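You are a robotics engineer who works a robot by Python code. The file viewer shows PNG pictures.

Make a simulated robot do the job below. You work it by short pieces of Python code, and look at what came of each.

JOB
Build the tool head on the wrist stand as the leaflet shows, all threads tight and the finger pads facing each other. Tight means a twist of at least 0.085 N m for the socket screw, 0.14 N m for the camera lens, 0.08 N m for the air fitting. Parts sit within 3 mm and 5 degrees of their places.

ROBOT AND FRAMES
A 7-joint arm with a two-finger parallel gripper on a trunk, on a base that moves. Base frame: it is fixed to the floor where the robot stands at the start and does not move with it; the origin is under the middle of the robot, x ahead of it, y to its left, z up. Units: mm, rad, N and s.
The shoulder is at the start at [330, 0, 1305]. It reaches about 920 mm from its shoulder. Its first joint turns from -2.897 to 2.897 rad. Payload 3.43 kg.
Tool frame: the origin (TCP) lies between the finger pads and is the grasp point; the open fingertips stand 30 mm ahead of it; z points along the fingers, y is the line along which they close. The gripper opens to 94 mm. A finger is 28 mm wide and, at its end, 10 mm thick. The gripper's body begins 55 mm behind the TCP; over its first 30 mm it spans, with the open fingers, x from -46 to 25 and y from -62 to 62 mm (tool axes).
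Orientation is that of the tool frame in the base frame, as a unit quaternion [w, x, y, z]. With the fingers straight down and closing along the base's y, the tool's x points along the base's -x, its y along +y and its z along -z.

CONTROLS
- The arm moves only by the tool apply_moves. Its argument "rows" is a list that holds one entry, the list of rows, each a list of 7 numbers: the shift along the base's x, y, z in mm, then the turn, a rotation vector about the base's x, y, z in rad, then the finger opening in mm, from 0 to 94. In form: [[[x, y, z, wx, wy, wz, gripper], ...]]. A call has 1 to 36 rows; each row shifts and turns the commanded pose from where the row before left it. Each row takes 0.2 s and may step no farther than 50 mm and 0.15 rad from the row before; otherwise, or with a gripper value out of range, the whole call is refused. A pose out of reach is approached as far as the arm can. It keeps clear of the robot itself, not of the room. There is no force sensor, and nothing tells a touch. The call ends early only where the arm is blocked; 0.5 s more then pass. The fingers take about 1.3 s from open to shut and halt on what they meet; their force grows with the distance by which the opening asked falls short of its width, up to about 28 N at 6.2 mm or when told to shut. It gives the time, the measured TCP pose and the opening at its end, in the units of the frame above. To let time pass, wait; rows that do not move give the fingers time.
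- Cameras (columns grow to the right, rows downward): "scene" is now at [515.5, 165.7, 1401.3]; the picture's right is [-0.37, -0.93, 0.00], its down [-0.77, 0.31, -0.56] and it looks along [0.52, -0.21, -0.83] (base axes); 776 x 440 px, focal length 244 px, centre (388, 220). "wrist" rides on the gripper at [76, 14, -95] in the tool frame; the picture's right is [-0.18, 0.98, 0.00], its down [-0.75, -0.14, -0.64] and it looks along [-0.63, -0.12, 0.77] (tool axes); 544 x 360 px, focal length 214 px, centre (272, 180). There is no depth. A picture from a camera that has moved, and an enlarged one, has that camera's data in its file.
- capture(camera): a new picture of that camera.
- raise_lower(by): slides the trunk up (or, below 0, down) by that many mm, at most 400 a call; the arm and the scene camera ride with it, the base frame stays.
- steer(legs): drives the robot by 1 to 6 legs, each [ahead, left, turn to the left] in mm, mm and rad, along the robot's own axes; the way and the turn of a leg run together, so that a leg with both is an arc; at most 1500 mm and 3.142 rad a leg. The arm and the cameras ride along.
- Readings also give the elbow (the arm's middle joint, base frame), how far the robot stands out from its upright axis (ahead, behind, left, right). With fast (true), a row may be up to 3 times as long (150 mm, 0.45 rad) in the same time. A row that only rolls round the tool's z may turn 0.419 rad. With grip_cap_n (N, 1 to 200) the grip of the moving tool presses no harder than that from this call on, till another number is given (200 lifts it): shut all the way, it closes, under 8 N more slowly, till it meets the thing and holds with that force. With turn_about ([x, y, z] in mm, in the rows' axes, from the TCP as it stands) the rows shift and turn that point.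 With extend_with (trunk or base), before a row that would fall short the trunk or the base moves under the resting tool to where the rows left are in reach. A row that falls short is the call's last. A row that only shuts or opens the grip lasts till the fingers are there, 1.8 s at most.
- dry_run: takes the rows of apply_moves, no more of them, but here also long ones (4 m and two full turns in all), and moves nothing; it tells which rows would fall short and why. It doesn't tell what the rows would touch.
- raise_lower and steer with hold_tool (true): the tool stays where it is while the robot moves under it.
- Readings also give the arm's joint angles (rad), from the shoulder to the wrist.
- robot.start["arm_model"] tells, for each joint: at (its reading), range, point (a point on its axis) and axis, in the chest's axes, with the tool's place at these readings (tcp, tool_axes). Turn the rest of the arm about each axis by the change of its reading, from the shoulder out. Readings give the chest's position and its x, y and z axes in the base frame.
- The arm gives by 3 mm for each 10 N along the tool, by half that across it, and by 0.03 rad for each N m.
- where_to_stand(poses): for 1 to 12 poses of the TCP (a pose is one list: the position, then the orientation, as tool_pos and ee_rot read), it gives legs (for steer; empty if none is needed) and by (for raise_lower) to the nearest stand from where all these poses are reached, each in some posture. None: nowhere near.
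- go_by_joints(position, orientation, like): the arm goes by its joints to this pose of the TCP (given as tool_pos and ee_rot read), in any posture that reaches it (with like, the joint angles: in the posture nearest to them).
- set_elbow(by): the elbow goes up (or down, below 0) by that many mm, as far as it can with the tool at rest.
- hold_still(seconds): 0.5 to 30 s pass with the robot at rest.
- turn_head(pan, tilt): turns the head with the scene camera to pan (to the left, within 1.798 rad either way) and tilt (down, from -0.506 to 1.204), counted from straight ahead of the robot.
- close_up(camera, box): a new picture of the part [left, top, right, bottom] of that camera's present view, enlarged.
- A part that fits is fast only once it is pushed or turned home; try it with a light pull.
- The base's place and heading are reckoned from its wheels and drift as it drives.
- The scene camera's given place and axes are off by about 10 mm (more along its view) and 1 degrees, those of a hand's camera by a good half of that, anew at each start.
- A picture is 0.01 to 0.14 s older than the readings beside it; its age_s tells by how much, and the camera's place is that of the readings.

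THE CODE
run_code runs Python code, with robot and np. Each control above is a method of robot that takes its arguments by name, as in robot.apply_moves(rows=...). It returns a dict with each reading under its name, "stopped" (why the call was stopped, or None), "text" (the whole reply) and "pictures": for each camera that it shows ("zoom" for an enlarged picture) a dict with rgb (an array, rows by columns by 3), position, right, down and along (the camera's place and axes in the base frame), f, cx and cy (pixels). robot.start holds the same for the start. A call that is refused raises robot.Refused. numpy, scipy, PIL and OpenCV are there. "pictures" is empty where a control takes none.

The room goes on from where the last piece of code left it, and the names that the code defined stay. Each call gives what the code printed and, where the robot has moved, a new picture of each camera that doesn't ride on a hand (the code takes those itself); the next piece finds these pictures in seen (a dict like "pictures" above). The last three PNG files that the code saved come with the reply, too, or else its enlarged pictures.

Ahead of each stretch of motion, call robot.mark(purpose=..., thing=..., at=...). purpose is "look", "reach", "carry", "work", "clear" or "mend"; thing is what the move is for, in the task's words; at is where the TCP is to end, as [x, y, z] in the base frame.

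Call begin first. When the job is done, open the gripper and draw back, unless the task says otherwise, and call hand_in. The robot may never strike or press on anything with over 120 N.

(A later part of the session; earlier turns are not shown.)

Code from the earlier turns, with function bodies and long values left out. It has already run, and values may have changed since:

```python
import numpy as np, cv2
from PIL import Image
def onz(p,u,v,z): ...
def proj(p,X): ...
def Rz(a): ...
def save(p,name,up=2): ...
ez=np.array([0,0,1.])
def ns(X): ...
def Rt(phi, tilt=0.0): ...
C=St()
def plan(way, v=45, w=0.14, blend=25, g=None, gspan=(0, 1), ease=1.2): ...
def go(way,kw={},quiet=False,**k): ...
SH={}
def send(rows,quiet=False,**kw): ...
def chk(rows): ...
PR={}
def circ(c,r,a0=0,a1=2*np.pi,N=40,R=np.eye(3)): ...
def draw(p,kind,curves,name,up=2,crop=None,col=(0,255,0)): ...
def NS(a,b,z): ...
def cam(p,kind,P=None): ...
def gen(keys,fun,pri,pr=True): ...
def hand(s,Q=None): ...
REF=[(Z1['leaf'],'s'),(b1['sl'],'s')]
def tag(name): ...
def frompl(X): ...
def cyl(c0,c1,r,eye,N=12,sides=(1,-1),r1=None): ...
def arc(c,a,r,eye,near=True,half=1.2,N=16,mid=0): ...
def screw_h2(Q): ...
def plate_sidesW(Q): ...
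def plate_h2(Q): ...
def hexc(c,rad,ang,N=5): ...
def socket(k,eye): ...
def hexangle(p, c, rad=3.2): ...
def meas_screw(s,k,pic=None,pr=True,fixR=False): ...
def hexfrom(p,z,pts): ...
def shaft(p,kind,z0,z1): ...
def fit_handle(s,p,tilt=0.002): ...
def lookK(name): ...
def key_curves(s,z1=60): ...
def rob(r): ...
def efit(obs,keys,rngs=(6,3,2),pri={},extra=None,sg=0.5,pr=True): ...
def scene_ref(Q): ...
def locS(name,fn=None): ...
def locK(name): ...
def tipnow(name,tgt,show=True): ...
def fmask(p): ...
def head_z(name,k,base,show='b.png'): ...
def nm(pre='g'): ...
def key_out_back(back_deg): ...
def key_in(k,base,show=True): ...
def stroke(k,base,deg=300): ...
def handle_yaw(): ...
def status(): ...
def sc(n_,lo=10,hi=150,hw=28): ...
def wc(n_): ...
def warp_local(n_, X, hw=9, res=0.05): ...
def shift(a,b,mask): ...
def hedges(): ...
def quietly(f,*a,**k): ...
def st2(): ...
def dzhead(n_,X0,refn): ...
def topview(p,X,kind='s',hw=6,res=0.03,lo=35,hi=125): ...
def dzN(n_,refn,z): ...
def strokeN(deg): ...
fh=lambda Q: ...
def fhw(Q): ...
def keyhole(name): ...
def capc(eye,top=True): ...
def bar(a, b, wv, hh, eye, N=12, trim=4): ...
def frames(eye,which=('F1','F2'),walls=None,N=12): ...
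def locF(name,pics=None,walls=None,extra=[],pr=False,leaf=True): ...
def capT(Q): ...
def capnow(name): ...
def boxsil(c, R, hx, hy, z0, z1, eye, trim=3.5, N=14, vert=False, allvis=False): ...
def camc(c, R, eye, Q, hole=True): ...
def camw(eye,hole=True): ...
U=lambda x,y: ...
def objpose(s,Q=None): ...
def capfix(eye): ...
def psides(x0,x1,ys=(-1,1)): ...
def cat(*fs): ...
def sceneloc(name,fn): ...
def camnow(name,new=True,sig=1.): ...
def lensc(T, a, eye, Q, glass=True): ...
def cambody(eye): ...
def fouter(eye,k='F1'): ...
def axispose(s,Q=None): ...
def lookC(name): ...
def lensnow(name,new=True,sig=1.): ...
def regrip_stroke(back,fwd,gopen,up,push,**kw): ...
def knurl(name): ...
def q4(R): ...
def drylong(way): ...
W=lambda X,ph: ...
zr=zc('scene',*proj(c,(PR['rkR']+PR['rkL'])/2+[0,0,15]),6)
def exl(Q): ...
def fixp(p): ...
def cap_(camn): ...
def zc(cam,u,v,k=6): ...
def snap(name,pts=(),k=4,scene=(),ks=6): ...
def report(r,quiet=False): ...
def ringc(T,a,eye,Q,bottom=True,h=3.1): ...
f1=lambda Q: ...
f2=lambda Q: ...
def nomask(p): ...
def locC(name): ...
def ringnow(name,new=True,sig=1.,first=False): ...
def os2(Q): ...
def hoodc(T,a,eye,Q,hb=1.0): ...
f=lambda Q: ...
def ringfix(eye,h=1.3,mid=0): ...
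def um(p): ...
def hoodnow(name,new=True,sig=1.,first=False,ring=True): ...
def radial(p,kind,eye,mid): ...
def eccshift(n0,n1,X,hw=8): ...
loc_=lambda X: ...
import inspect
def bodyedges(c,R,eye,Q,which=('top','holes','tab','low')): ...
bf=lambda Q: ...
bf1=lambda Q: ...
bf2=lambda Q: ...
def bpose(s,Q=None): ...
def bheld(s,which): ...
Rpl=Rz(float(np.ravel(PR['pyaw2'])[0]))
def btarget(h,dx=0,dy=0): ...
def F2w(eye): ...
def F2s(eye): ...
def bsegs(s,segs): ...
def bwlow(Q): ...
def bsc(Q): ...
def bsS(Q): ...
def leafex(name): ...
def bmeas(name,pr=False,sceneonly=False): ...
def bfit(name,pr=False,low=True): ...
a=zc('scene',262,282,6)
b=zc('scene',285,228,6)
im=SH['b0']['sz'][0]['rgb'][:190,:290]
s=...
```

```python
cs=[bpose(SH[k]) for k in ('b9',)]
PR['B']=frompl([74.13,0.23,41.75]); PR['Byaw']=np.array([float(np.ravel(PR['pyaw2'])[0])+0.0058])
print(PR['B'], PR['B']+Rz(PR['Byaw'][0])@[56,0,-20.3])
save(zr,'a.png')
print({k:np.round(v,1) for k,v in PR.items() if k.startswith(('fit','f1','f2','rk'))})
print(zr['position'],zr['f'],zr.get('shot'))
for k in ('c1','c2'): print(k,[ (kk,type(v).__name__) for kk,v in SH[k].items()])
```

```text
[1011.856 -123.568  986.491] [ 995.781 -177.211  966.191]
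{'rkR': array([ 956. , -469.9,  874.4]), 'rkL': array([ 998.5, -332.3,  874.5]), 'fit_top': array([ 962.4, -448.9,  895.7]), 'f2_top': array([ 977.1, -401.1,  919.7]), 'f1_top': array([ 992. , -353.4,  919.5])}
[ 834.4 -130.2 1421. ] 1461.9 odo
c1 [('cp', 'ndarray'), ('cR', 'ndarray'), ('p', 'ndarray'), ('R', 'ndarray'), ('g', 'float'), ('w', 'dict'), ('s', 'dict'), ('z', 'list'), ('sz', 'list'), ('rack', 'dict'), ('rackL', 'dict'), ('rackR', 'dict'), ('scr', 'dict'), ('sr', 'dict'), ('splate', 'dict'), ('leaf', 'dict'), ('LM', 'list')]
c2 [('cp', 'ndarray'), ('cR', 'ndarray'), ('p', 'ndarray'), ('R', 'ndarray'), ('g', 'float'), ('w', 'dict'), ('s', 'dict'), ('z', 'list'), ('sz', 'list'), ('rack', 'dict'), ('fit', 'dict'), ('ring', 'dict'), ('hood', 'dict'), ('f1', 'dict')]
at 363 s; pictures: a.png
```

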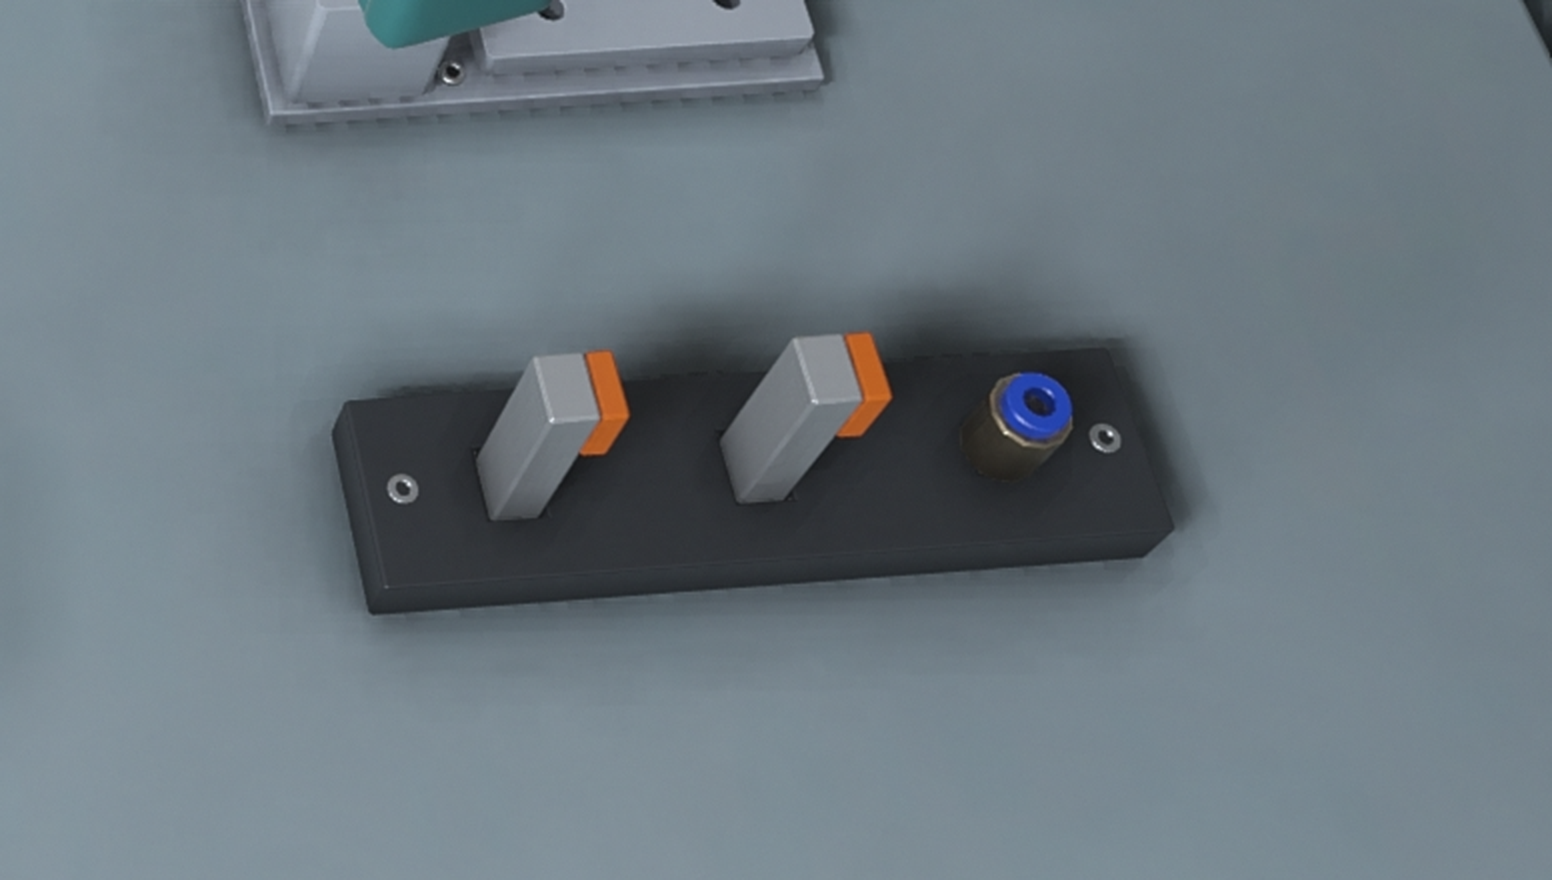

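```python
s1=SH['b1'];c1=cam(s1['z'][0],'w');t,R=hand(s1)
def ray(c,uv): return c['along']+c['right']*(uv[0]-c['cx'])/c['f']+c['down']*(uv[1]-c['cy'])/c['f']
o=R.T@(c1['position']-t)
for nm,uv in dict(tipin=(713,172),tipmid=(745,164),tipout=(800,175),stepin=(833,272),stepout=(884,273),mid=(940,410),base=(1025,578),ridge=(722,295),Ltipin=(312,242),Ltipout=(240,258),Lstepin=(200,362),Lstepout=(150,387)).items():
    d=R.T@ray(c1,np.array(uv)/2)
    print(nm,[np.round(o+d*(x-o[0])/d[0],1) for x in (9,11,14)])
print(s1['g'])
# scene view of the finger's width at b1
cs=cam(s1['sz'][0],'s');o=R.T@(cs['position']-t)
for nm,uv in dict(tipL=(701,562),tipR=(815,603),stepL=(722,505),stepR=(850,550),baseL=(797,372),baseR=(922,436)).items():
    d=R.T@ray(cs,np.array(uv)/2)
    print(nm,[np.round(o+d*(y-o[1])/d[1],1) for y in (35,41) ] if o[1]>0 else [np.round(o+d*(y-o[1])/d[1],1) for y in (-35,-41)])
cz=cam(zr,'s')
for nm,uv,z in (('blueL',(1003,398),895.7),('blueR',(1072,410),895.7),('blueT',(1035,372),895.7),('blueB',(1040,430),895.7),('brassL',(990,405),891),('brassR',(1072,425),891),('botL',(961,440),874.4),('botB',(1005,479),874.4)):
    print(nm,np.round(onz(cz,np.array(uv)/2,z),1))
save(SH['c2']['fit'],'a.png')
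```

```text
tipin [array([ 9. , 26.5, 39.1]), array([11. , 26.1, 35. ]), array([14. , 25.6, 28.9])]
tipmid [array([ 9. , 30.8, 39.8]), array([11. , 30.3, 35.7]), array([14. , 29.6, 29.6])]
tipout [array([ 9. , 36.9, 34.2]), array([11. , 36.3, 30.3]), array([14. , 35.3, 24.4])]
stepin [array([ 9. , 36.1, 10.2]), array([11. , 35.5,  7. ]), array([14. , 34.5,  2.2])]
stepout [array([ 9. , 41.2,  8.4]), array([11. , 40.4,  5.3]), array([14. , 39.2,  0.6])]
mid [array([  9. ,  40.4, -15.8]), array([ 11. ,  39.6, -18.1]), array([ 14. ,  38.5, -21.7])]
base [array([  9. ,  40.8, -36.8]), array([ 11. ,  40. , -38.5]), array([ 14. ,  38.9, -41.1])]
ridge [array([ 9. , 23.8,  9.1]), array([11. , 23.5,  5.9]), array([14. , 23.2,  1.2])]
Ltipin [array([  9. , -28.5,  38.3]), array([ 11. , -27.1,  34.3]), array([ 14. , -25.1,  28.2])]
Ltipout [array([  9. , -38.6,  37.2]), array([ 11. , -36.9,  33.2]), array([ 14. , -34.4,  27.1])]
Lstepin [array([  9. , -37.9,  12.1]), array([ 11. , -36.2,   8.9]), array([ 14. , -33.7,   4. ])]
Lstepout [array([  9. , -43. ,   8.4]), array([ 11. , -41.2,   5.3]), array([ 14. , -38.5,   0.6])]
50.1
tipL [array([-13.6,  35. ,  27.9]), array([-14.6,  41. ,  20.8])]
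tipR [array([14.4, 35. , 26.8]), array([13. , 41. , 19.8])]
stepL [array([-15.6,  35. ,   7. ]), array([-16.6,  41. ,   0.2])]
stepR [array([14.8, 35. ,  5.5]), array([13.4, 41. , -1.3])]
baseL [array([-15.1,  35. , -40.5]), array([-16.1,  41. , -46.6])]
baseR [array([ 15.1,  35. , -36.4]), array([ 13.7,  41. , -42.6])]
Traceback (most recent call last):
  File "code216", line 15, in <module>
    print(nm,np.round(onz(cz,np.array(uv)/2,z),1))
                      ~~~^^^^^^^^^^^^^^^^^^^^^
TypeError: onz() missing 1 required positional argument: 'z'
at 363 s; pictures: none, as the robot has not moved
```

```python
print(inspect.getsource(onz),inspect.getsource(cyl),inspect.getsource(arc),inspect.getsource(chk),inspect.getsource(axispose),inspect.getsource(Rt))
cz=cam(zr,'s')
def onz2(c,uv,z):
    d=ray(c,uv);return c['position']+d*(z-c['position'][2])/d[2]
for nm,uv,z in (('blueL',(1003,398),895.7),('blueR',(1072,410),895.7),('blueT',(1035,372),895.7),('blueB',(1040,430),895.7),('brassL',(990,405),891),('brassR',(1072,425),891),('botL',(961,440),874.4),('botB',(1005,479),874.4)):
    print(nm,np.round(onz2(cz,np.array(uv)/2,z),1))
save(SH['c2']['fit'],'a.png')
FT=PR['fit_top'].copy()
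for ph in (2.4,3.14,3.8):
    way=[(C.p+[0,0,30],C.R),(NS(1030,20,1030),Rt((ph+1.57)/2,.1)),(FT+[0,0,85],Rt(ph)),(FT+[0,0,15],Rt(ph))]
    rr=plan(way,v=45);print(ph,len(rr));print(robot.dry_run(rows=[[[float(v) for v in x] for x in rr]])['text'][:400])
```

```text
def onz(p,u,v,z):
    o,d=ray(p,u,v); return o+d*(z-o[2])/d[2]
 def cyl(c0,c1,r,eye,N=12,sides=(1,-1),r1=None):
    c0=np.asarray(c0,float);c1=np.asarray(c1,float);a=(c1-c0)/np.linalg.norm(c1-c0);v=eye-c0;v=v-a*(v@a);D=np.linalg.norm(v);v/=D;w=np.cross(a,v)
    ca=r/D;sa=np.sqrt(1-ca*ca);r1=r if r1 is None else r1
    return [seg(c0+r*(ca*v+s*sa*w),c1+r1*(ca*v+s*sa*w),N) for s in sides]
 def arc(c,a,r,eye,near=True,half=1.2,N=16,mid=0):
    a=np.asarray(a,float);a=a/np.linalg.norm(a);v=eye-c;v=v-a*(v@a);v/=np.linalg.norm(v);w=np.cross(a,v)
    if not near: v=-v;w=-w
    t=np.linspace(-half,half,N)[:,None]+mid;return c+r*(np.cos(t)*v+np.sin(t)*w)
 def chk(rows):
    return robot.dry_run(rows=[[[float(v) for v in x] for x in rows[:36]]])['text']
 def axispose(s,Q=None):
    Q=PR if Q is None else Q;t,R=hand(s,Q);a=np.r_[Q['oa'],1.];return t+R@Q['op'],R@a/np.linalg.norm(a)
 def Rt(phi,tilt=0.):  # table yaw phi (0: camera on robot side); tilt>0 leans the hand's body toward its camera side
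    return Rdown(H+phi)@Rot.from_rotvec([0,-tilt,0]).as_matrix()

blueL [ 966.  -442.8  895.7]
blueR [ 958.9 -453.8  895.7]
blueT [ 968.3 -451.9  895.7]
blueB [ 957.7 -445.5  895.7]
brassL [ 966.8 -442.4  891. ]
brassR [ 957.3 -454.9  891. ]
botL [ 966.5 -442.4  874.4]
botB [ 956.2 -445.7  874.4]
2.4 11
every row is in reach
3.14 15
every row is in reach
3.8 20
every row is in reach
at 363 s; pictures: scene, a.png
```

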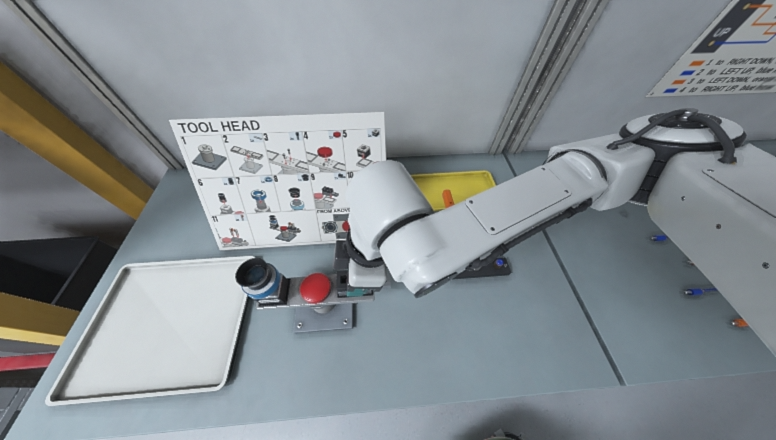

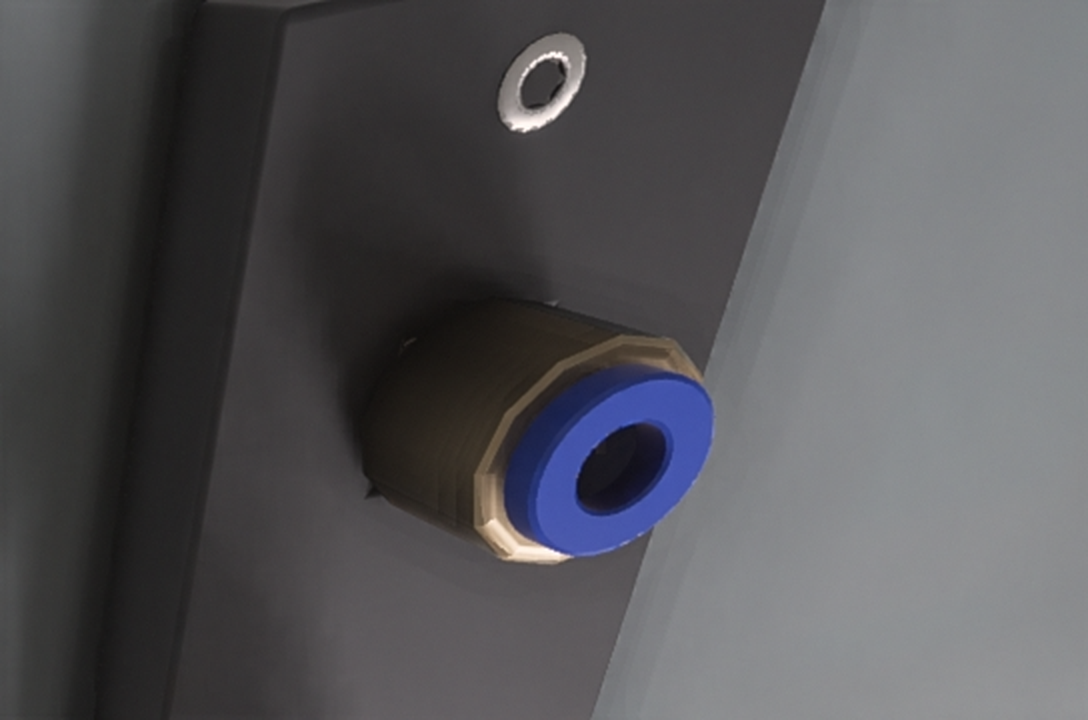

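```python
import linecache,re
found=[]
for k,v in list(linecache.cache.items()):
    if k.startswith('code') and len(v)==4:
        src=''.join(v[2])
        m=re.search(r'^def ray\(p,u,v\):.*?(?=^\S)',src,re.S|re.M)
        if m: found.append((k,m.group(0)))
print(found)
if found: exec(found[-1][1])
else:
    def ray(p,u,v):
        d=np.array(p['along'])+np.array(p['right'])*(u-p['cx'])/p['f']+np.array(p['down'])*(v-p['cy'])/p['f'];return np.array(p['position'],float),d/np.linalg.norm(d)
print([(a.get('shot'),ka) for a,ka in REF])
print(onz(cz,520,200,895.7))
```

```text
[('code5', "def ray(p,u,v):\n    d=np.array(p['along'])+np.array(p['right'])*(u-p['cx'])/p['f']+np.array(p['down'])*(v-p['cy'])/p['f']\n    return np.array(p['position']),d/np.linalg.norm(d)\n")]
[(None, 's'), (None, 's')]
[ 962.943 -449.27   895.7  ]
at 363 s; pictures: none, as the robot has not moved
```

```python
robot.mark(purpose='clear',thing='gripper body',at=[float(v) for v in C.p+[0,0,28]])
send([[0,0,-2.3,0,0,0,0],[0,0,0,0,0,0,46]],quiet=True)
phF=3.0
way=[(C.p+Rpl@[6,0,30],C.R),(NS(1028,30,1032),Rt(2.2,.1)),(FT+[0,12,105],Rt(2.8)),(FT+[0,0,68],Rt(phF)),(FT+[0,0,40],Rt(phF))]
rows=plan(way,v=42,blend=18,g=32,gspan=(.3,.8))
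P=C.p+np.cumsum(np.array(rows)[:,:3],0)
print(np.round([np.r_[ns(p)[:2],p[2]] for p in P],0),chk(rows))
robot.mark(purpose='reach',thing='air fitting',at=[float(v) for v in FT+[0,0,15]])
send(rows)
s=snap('t0',pts=[FT+[0,0,-8]],k=4,scene=[frompl([90,0,30])],ks=6);tag('t0')
s['rk']=zc('scene',*proj(cam(s['s'],'s'),FT),6)
save(s['w'],'a.png');save(s['z'][0],'b.png');save(s['sz'][0],'c.png')
```

```text
[[1001.  170. 1020.]
 [1005.  147. 1033.]
 [1011.  117. 1032.]
 [1016.   88. 1032.]
 [1022.   58. 1032.]
 [1028.   27. 1031.]
 [1033.  -10. 1024.]
 [1038.  -47. 1017.]
 [1042.  -84. 1010.]
 [1047. -121. 1003.]
 [1050. -138.  983.]
 [1052. -144.  953.]
 [1052. -144.  936.]] every row is in reach
t=366.6 cmd [ 962.356 -448.911  935.714] meas-cmd [-0.056 -0.489 -0.014] rot(mrad) [2.191 9.761 6.052] open 32.5 q [ 1.414  1.559 -2.215  2.354  1.087 -1.143 -1.658] elb [734.6, -656.7, 1293.0] trunk 106.0
at 367 s; pictures: scene, a.png, b.png, c.png
```

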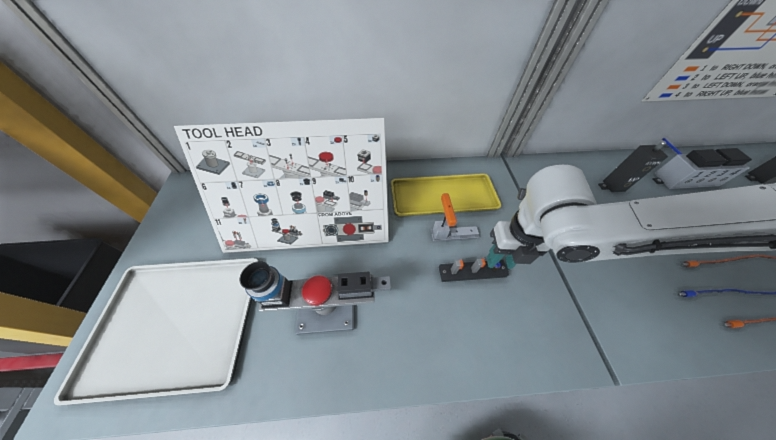

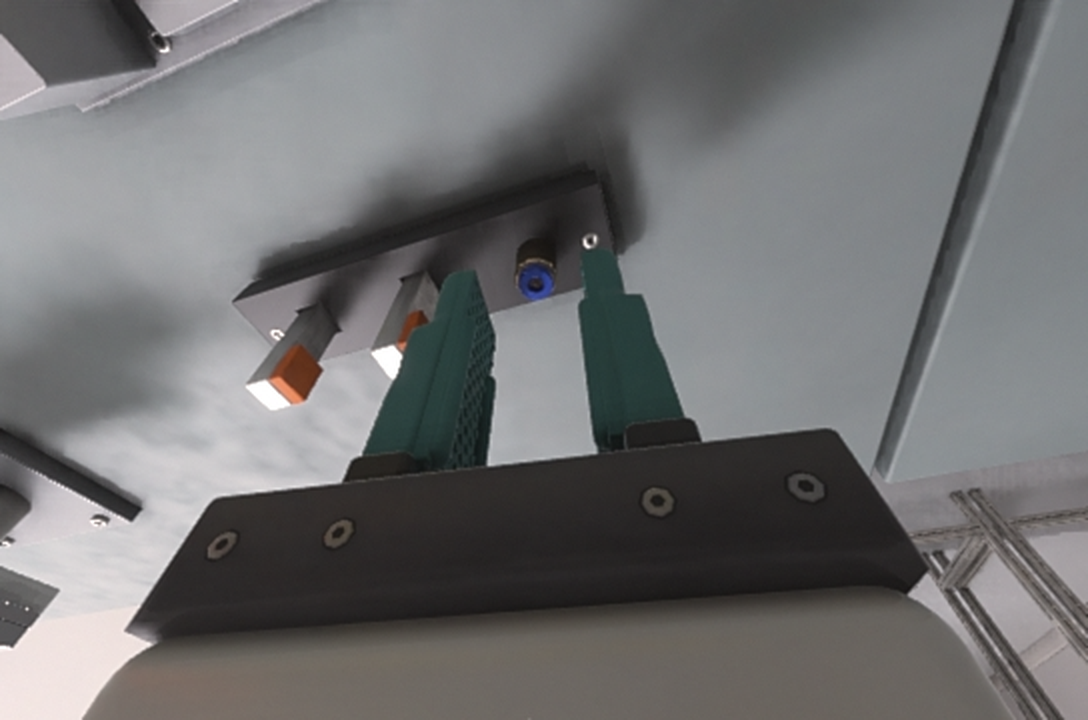

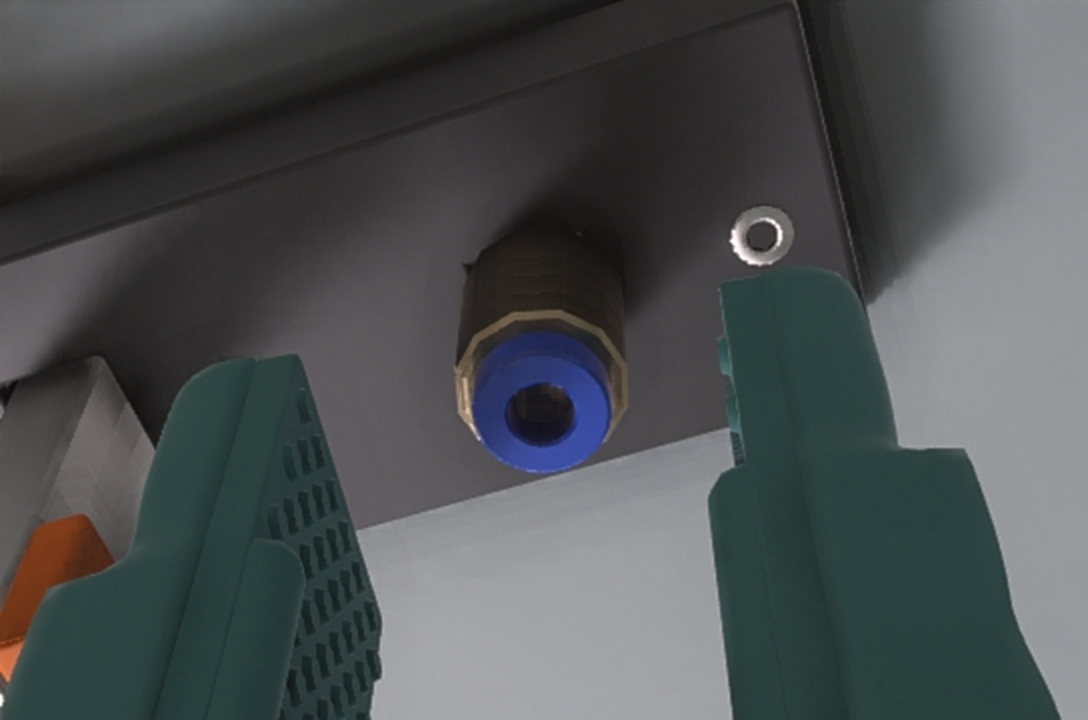

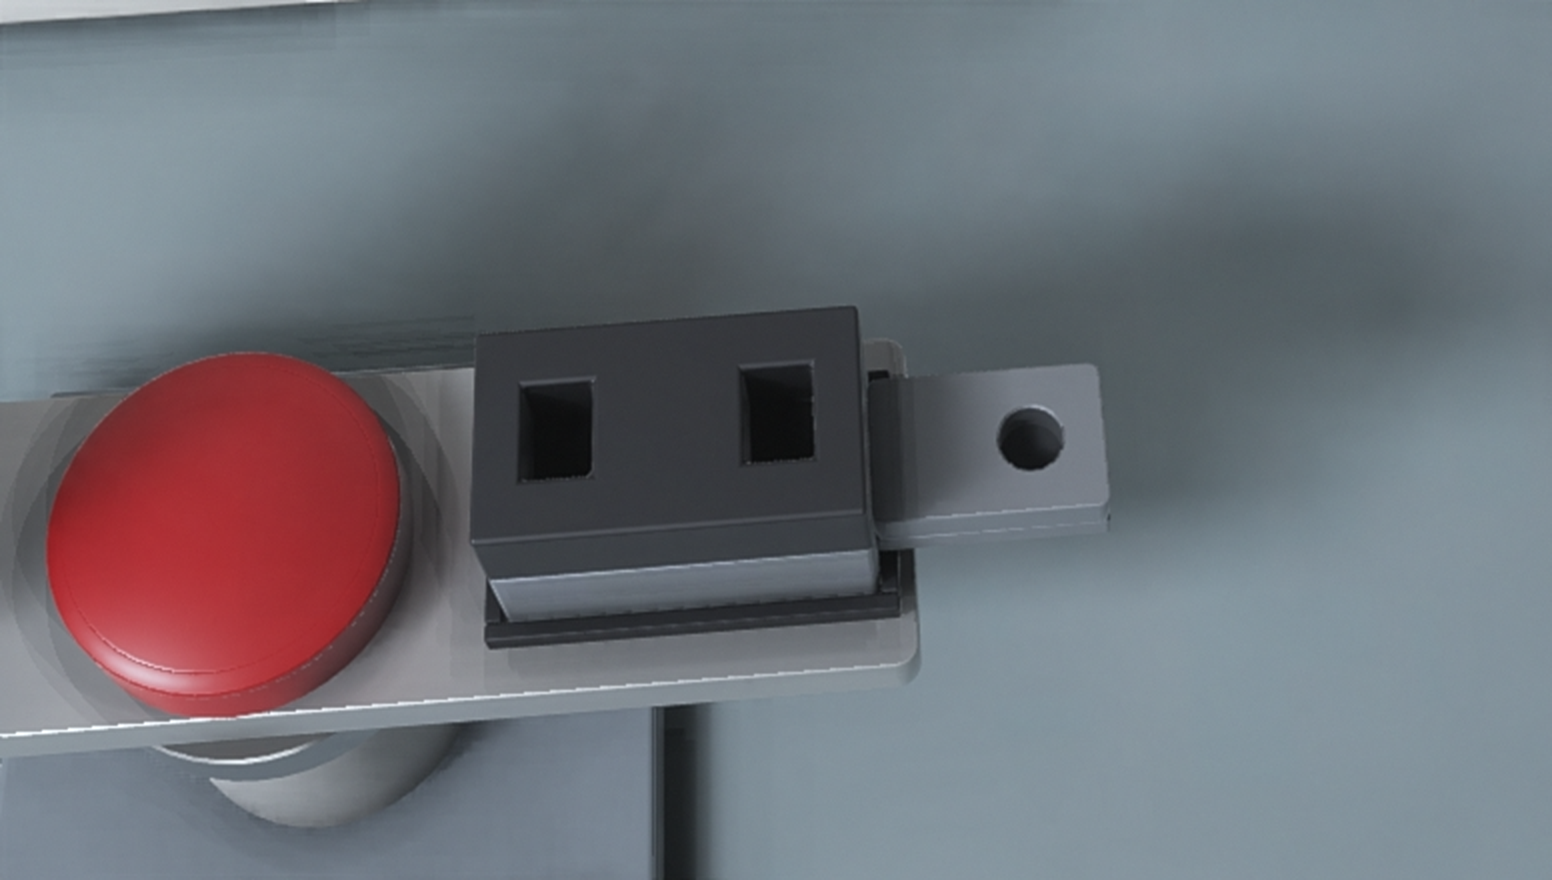

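```python
s=SH['t0'];s['rk']['shot']='ds_t0r';PR['ds_t0r']=np.zeros(6)
s['zz']=zc('wrist',*proj(cam(s['w'],'w'),FT+[0,0,-8]),6);s['zz']['shot']='d_t0'
s['zf']=zc('wrist',*proj(cam(s['w'],'w'),(PR['f1_top']+PR['f2_top'])/2+[0,0,-20]),3.5);s['zf']['shot']='d_t0'
PR['ft']=FT.copy();PR['fd']=np.array([6.4,3.1,8.1,-4.6]) # blue R, bore R, brass R, brass top z
def fitc(c,a,eye,Q,parts=('blue','bore','brass')):
    rb,rh,rr,zb=Q['fd'];L=[]
    if 'blue' in parts: L+=[arc(c,a,rb,eye,False,1.5,26)]
    if 'bore' in parts: L+=[arc(c,a,rh,eye,True,3.0,22)]
    if 'brass' in parts: L+=cyl(c+a*(zb-1.5),c+a*(zb-13),rr,eye,10)
    if 'bsil' in parts: L+=cyl(c+a*(-.7),c+a*(-3),rb,eye,4)
    return L
def ff(p,kind,parts=('blue','bore','brass')):
    eye=cam(p,kind)['position'];return lambda Q:fitc(Q['ft'],ez,eye,Q,parts)
def rks(which=('rkR',)): return lambda Q:[circ(Q[k],Q['rkr'][0],N=20) for k in which]
PR['rkr']=np.array([3.3])
draw(s['zz'],'w',cat(ff(s['zz'],'w'),rks())(PR),'a.png');draw(s['rk'],'s',cat(ff(s['rk'],'s'),rks(('rkR','rkL')))(PR),'b.png');draw(SH['c2']['fit'],'w',cat(ff(SH['c2']['fit'],'w'),rks())(PR),'c.png')
print(SH['c2']['fit'].get('shot'),zr.get('shot'),PR.get('odo'))
```

```text
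d_c2 odo [-0.953  0.583 -0.189  0.581  0.399  1.575]
at 367 s; pictures: a.png, b.png, c.png
```

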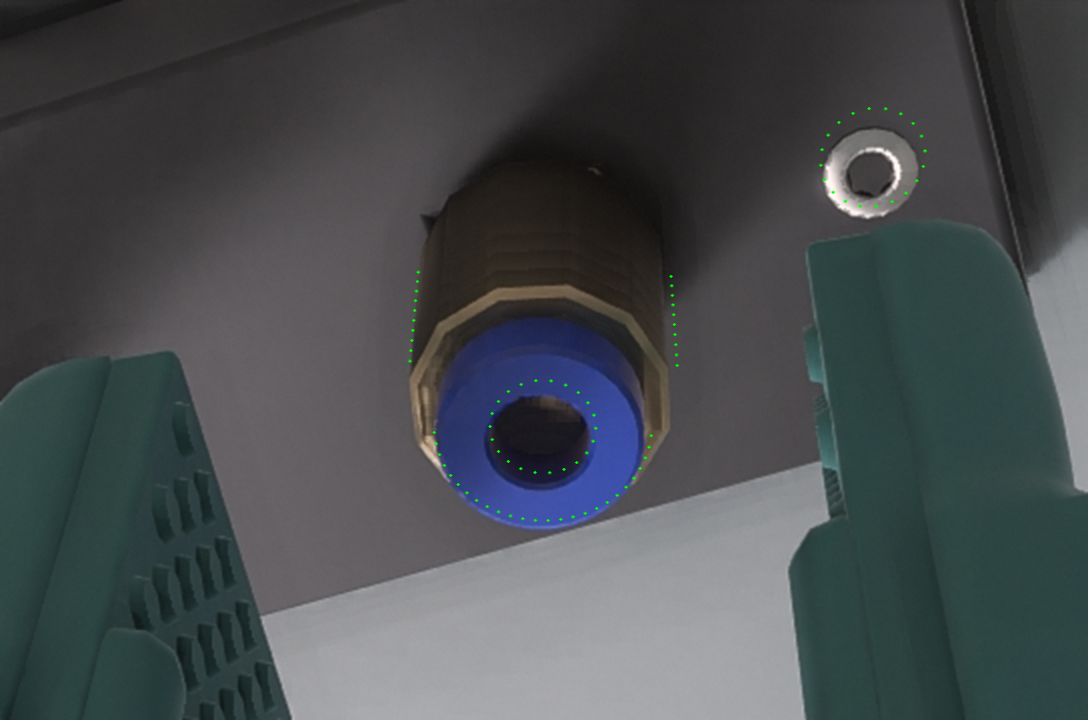

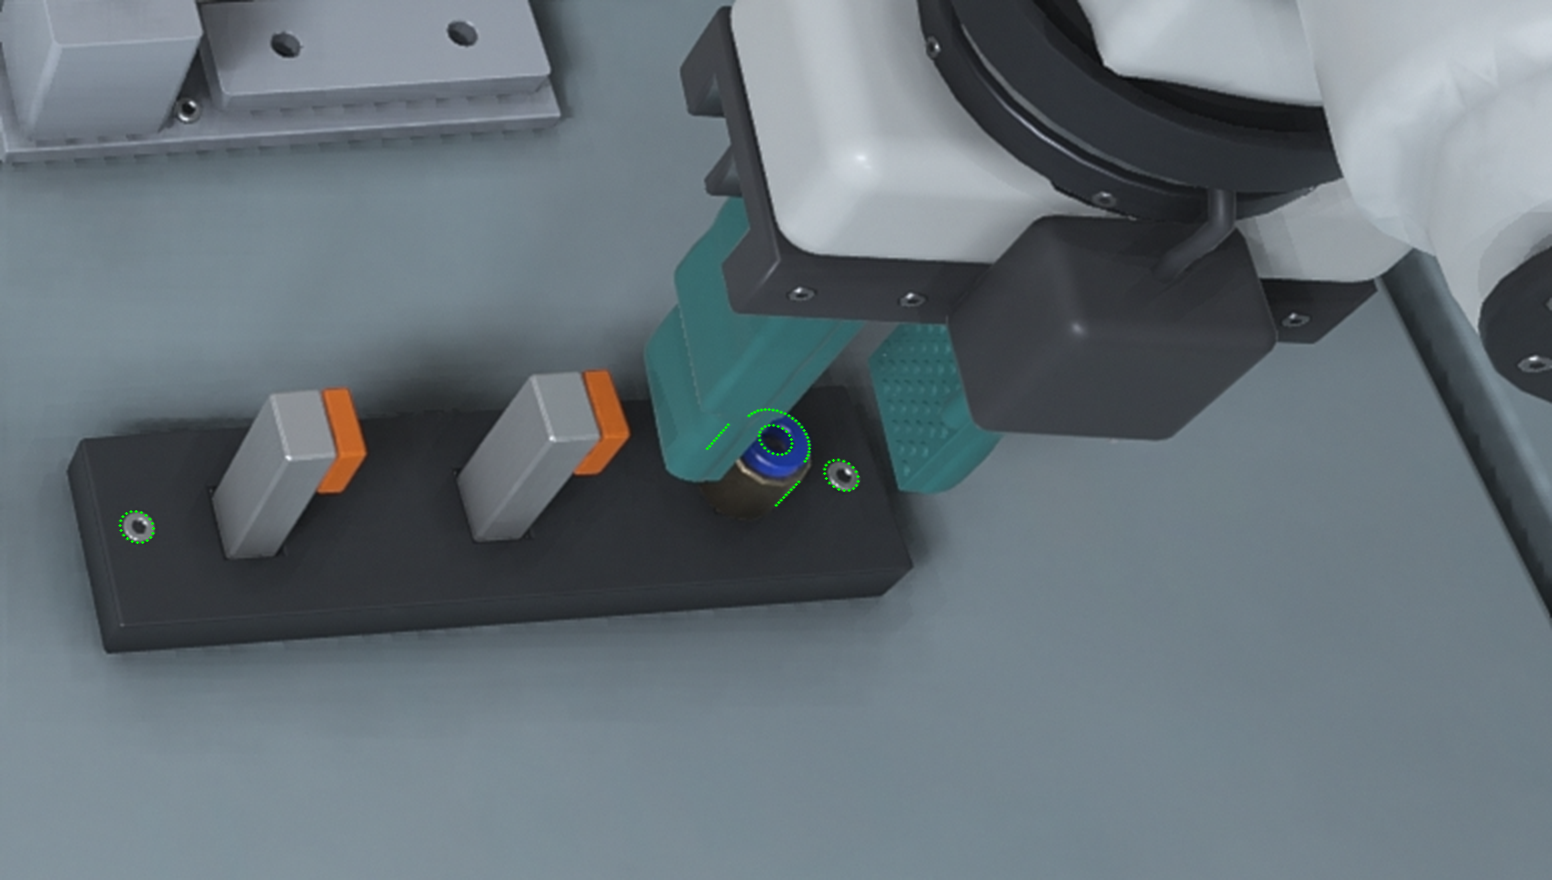

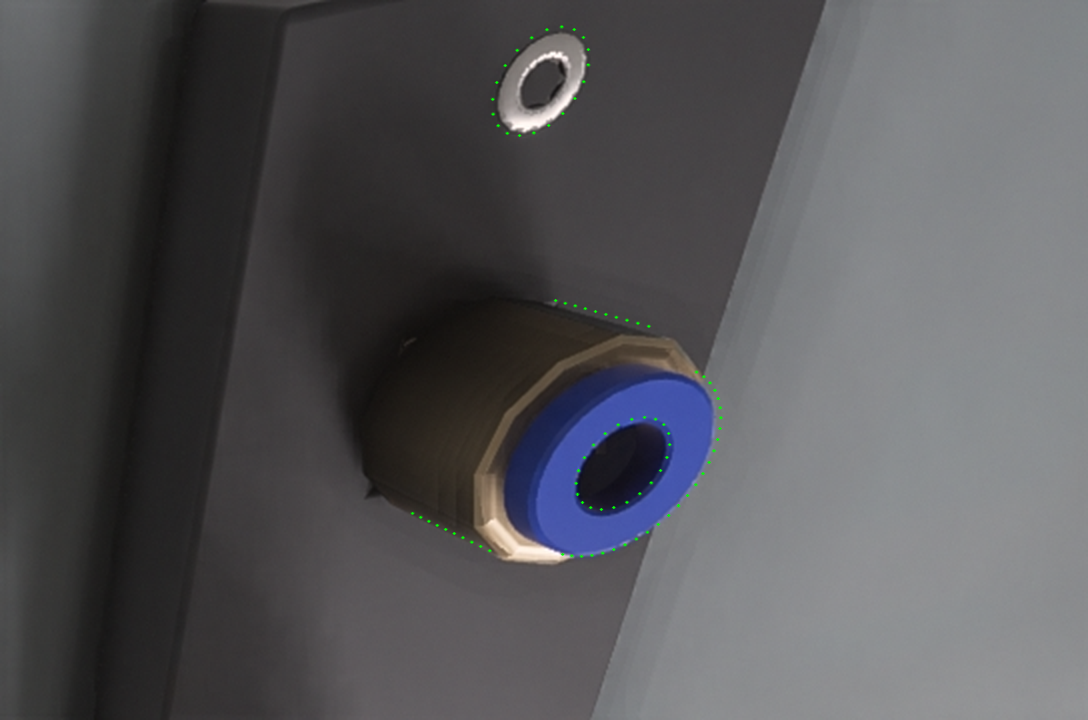

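```python
PR['fd']=np.array([6.0,3.0,7.7,-4.2]);PR['rkr'][:]=3.0
tt,Rh=hand(s);PR['d_t0']=np.r_[Rh[:,0]*1.1,0,0,0]
pc2=SH['c2']['fit']
obs=[(s['zz'],'w',cat(ff(s['zz'],'w'),rks())),(pc2,'w',cat(ff(pc2,'w'),rks())),(zr,'s',cat(ff(zr,'s'),rks(('rkR','rkL'))))]
efit(obs[:1],['d_t0'],rngs=(8,4),pri={'d_t0':(np.zeros(6),np.array([1,1,1,2,2,2.]))})
efit(obs,['d_t0','ft','fd','rkr'],rngs=(5,3,2),pri={'d_t0':(np.zeros(6),np.array([1,1,1,2,2,2.])),'fd':(PR['fd'].copy(),np.array([1,1,1,.01]))})
tt,Rh=hand(s);print('hand-cmd',tt-s['cp'],'fit top in tool',Rh.T@(PR['ft']-tt),'axis',Rh.T@ez)
cw=cam(s['zz'],'w')
for uv in ((498,287),(570,286),(632,313),(668,367),(669,430),(437,323),(410,378),(416,440)):
    X=onz(cw,uv[0]/2,uv[1]/2,PR['ft'][2]-4.2)-PR['ft'];Xt=Rh.T@X;print(uv,'r',np.hypot(*X[:2]).round(2),'angle in tool',np.degrees(np.arctan2(Xt[1],Xt[0])).round(1))
draw(s['zz'],'w',cat(ff(s['zz'],'w'),rks())(PR)+[circ(PR['ft']+[0,0,-4.2],7.85),circ([PR['ft'][0],PR['ft'][1],874.4],7.85)],'a.png');save(s['zf'],'b.png')
```

```text
med|res| px [0.48] n [88]
   d_t0 [ 0.147 -0.138 -0.752 -0.91  -2.012  2.937] +- [0.262 0.29  0.185 1.583 1.494 1.593]
med|res| px [0.14, 0.36, 0.17] n [83, 84, 104]
   d_t0 [ 0.873 -0.503  0.599 -0.803 -1.422  1.341] +- [0.261 0.259 0.167 1.452 1.452 1.481]
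   ft [ 962.621 -448.839  895.926] +- [0.021 0.022 0.041]
   fd [ 6.152  2.958  7.931 -4.2  ] +- [0.016 0.013 0.015 0.01 ]
   rkr [2.978] +- [0.013]
hand-cmd [ 1.711 -0.709  0.787] fit top in tool [-1.192 -0.081 40.59 ] axis [-0.011 -0.001 -1.   ]
(498, 287) r 8.13 angle in tool -6.6
(570, 286) r 8.05 angle in tool 23.3
(632, 313) r 8.19 angle in tool 52.0
(668, 367) r 8.07 angle in tool 81.7
(669, 430) r 8.01 angle in tool 112.6
(437, 323) r 8.13 angle in tool -37.2
(410, 378) r 7.98 angle in tool -66.1
(416, 440) r 7.95 angle in tool -96.9
at 367 s; pictures: a.png, b.png
```

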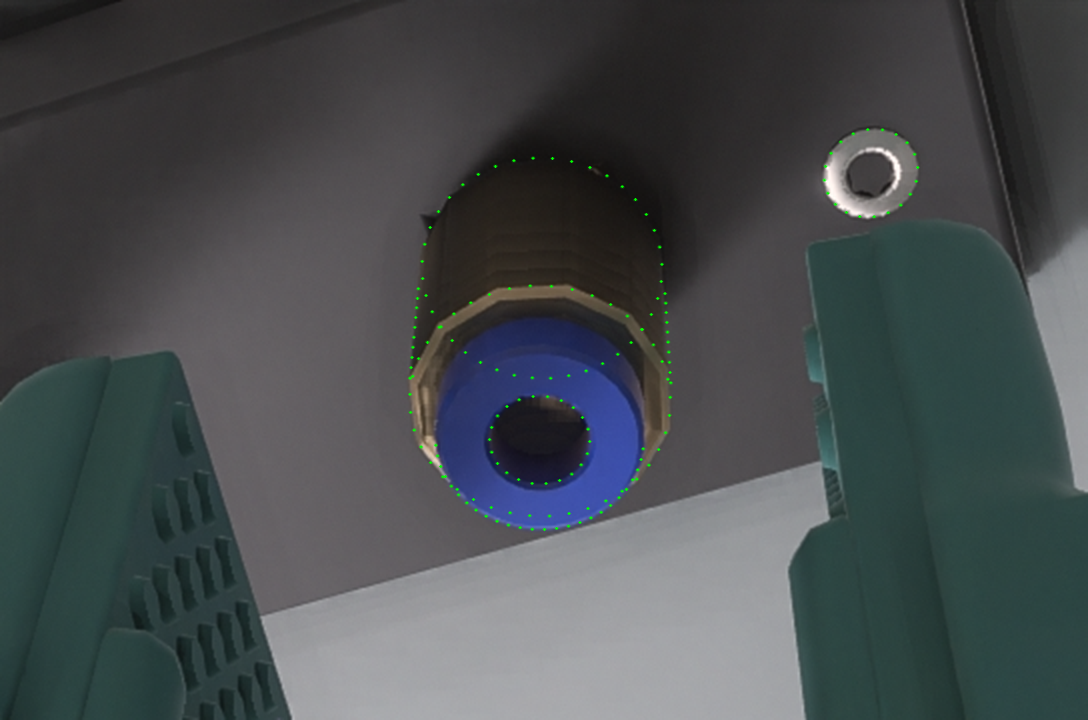

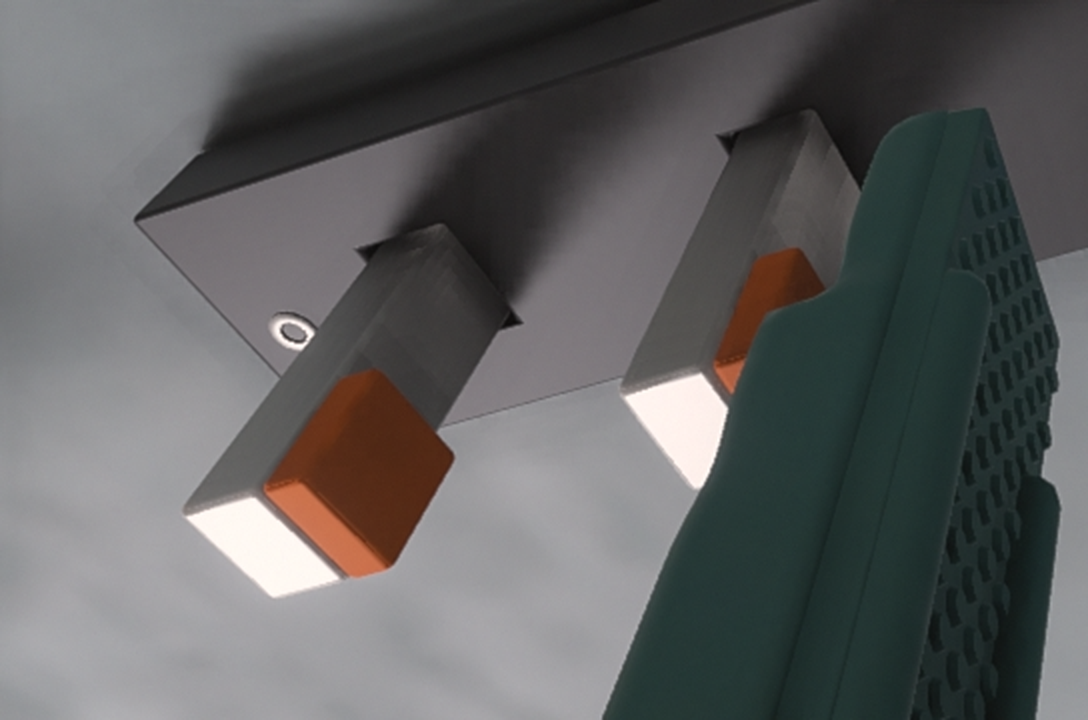

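```python
phF=3.0+np.radians(21.9)
GF=np.r_[PR['ft'][:2]-[1.5,-0.6],908.6]
robot.mark(purpose='reach',thing='air fitting',at=[float(v) for v in GF])
go([(GF,Rt(phF))],v=14,g=25)
s=snap('t1',pts=[FT+[0,0,-8]],k=5,scene=[FT],ks=6);tag('t1')
z=s['z'][0]
efit([(z,'w',ff(z,'w'))],['d_t1'],rngs=(12,6,3,2),pri={'d_t1':(np.zeros(6),np.array([1,1,1,2,2,2.]))})
tt,Rh=hand(s);print('hand-cmd',tt-s['cp'],'fit top in tool',Rh.T@(PR['ft']-tt),'axis',Rh.T@ez)
draw(z,'w',cat(ff(z,'w'),rks())(PR),'a.png');draw(s['sz'][0],'s',[tt+Rh@np.array([[x,y,30] for x in (-14,0,14) for y in (-22.5,-12.5,12.5,22.5)]).T[:,i] for i in range(12)],'b.png')
```

```text
t=367.7 cmd [ 961.121 -448.239  908.6  ] meas-cmd [-0.021 -3.161 -0.3  ] rot(mrad) [-1.701 10.051  3.442] open 25.3 q [ 1.363  1.566 -2.313  2.307  1.023 -1.056 -1.993] elb [747.6, -653.1, 1294.9] trunk 93.0 
med|res| px [0.31] n [43]
   d_t1 [ 1.559 -0.657  3.105  0.215  0.276  0.056] +- [0.26  0.241 0.241 1.67  1.893 1.978]
hand-cmd [ 1.155 -1.818  3.03 ] fit top in tool [ 0.44  -1.244 15.701] axis [-0.01   0.001 -1.   ]
at 368 s; pictures: scene, a.png, b.png
```

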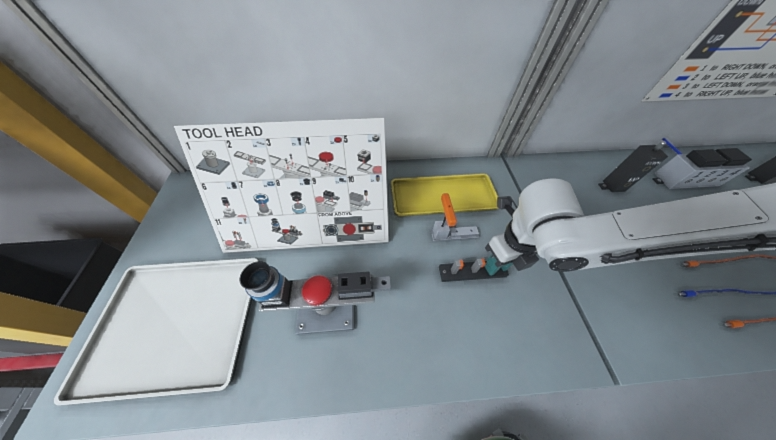

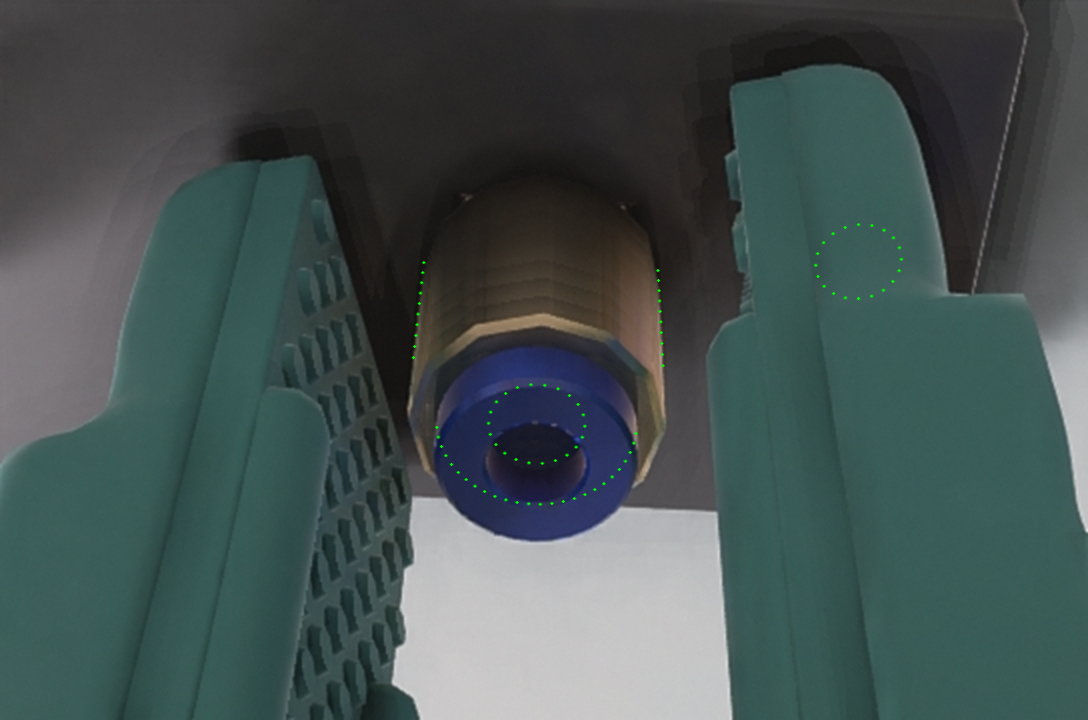

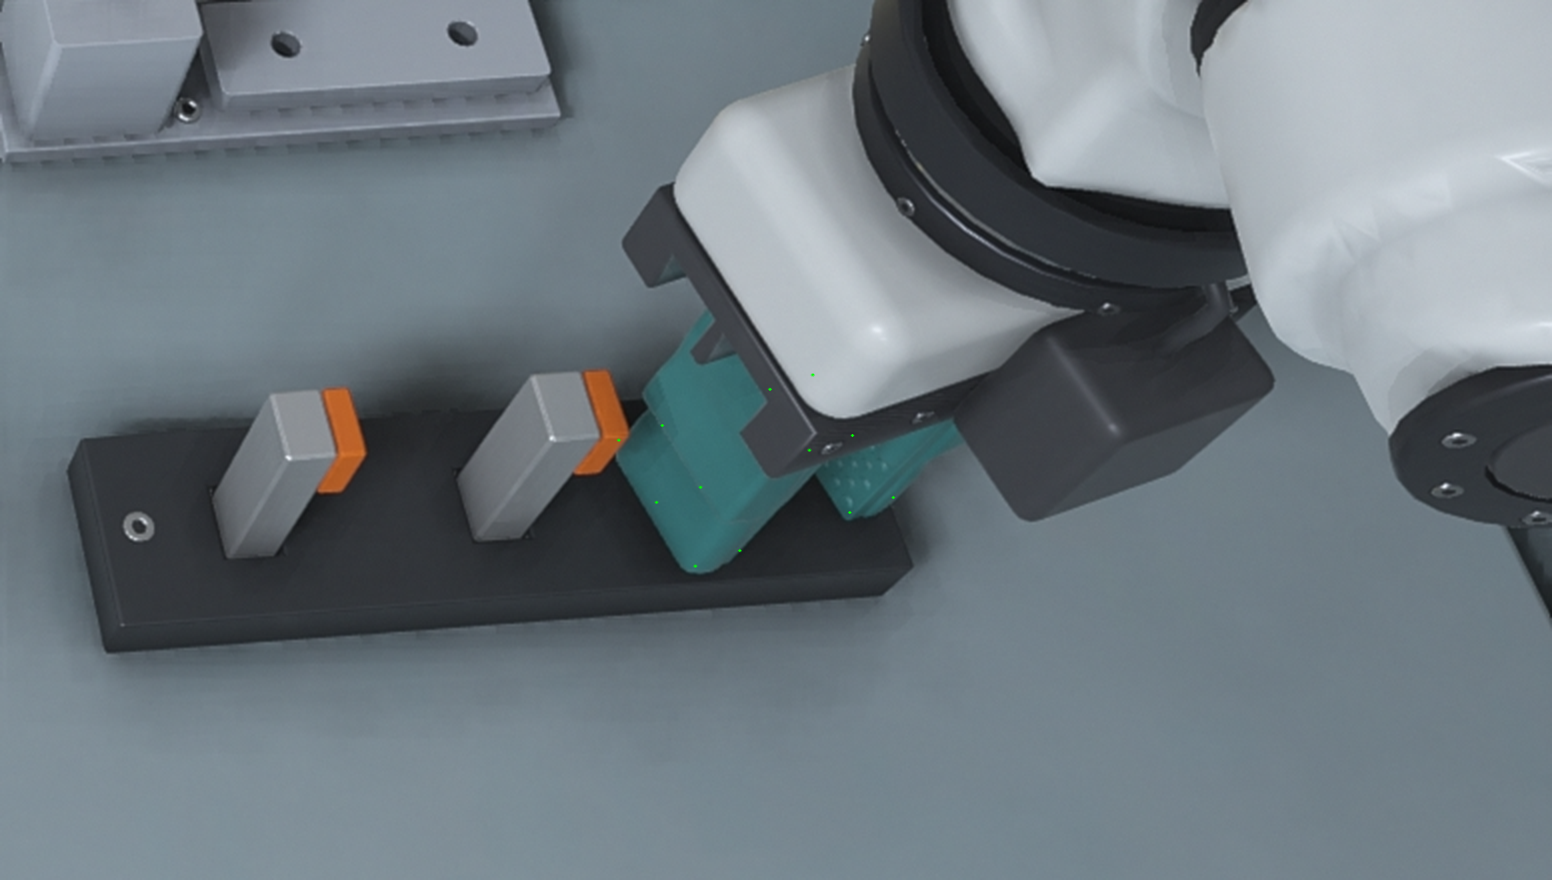

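```python
PR['d_t1']=np.zeros(6);pp={'d_t1':(np.zeros(6),np.array([1,1,.7,2,2,2.]))}
gen(['d_t1'],lambda Q:(np.ravel(proj(cam(z,'w',Q),Q['ft']))-np.array([536,461])/2)/.5,pp,pr=False)
efit([(z,'w',ff(z,'w'))],['d_t1'],rngs=(3,2),pri=pp)
tt,Rh=hand(s);print('hand-cmd',tt-s['cp'],'fit top in tool',Rh.T@(PR['ft']-tt),'axis',Rh.T@ez)
draw(z,'w',cat(ff(z,'w'),rks())(PR)+[circ(PR['ft']+[0,0,-4.2],8.0),circ([PR['ft'][0],PR['ft'][1],874.4],7.85)],'a.png');draw(s['sz'][0],'s',[tt+Rh@np.array([x,y,30]) for x in (-14,0,14) for y in (-22.5,-12.5,12.5,22.5)],'b.png')
```

```text
med|res| px [0.29] n [66]
   d_t1 [ 1.738 -0.689 -0.482  0.076  0.318  0.058] +- [0.252 0.222 0.21  1.495 1.864 1.978]
hand-cmd [ 1.33  -1.863 -0.555] fit top in tool [ 0.226 -1.279 12.116] axis [-0.01   0.001 -1.   ]
at 368 s; pictures: a.png, b.png
```

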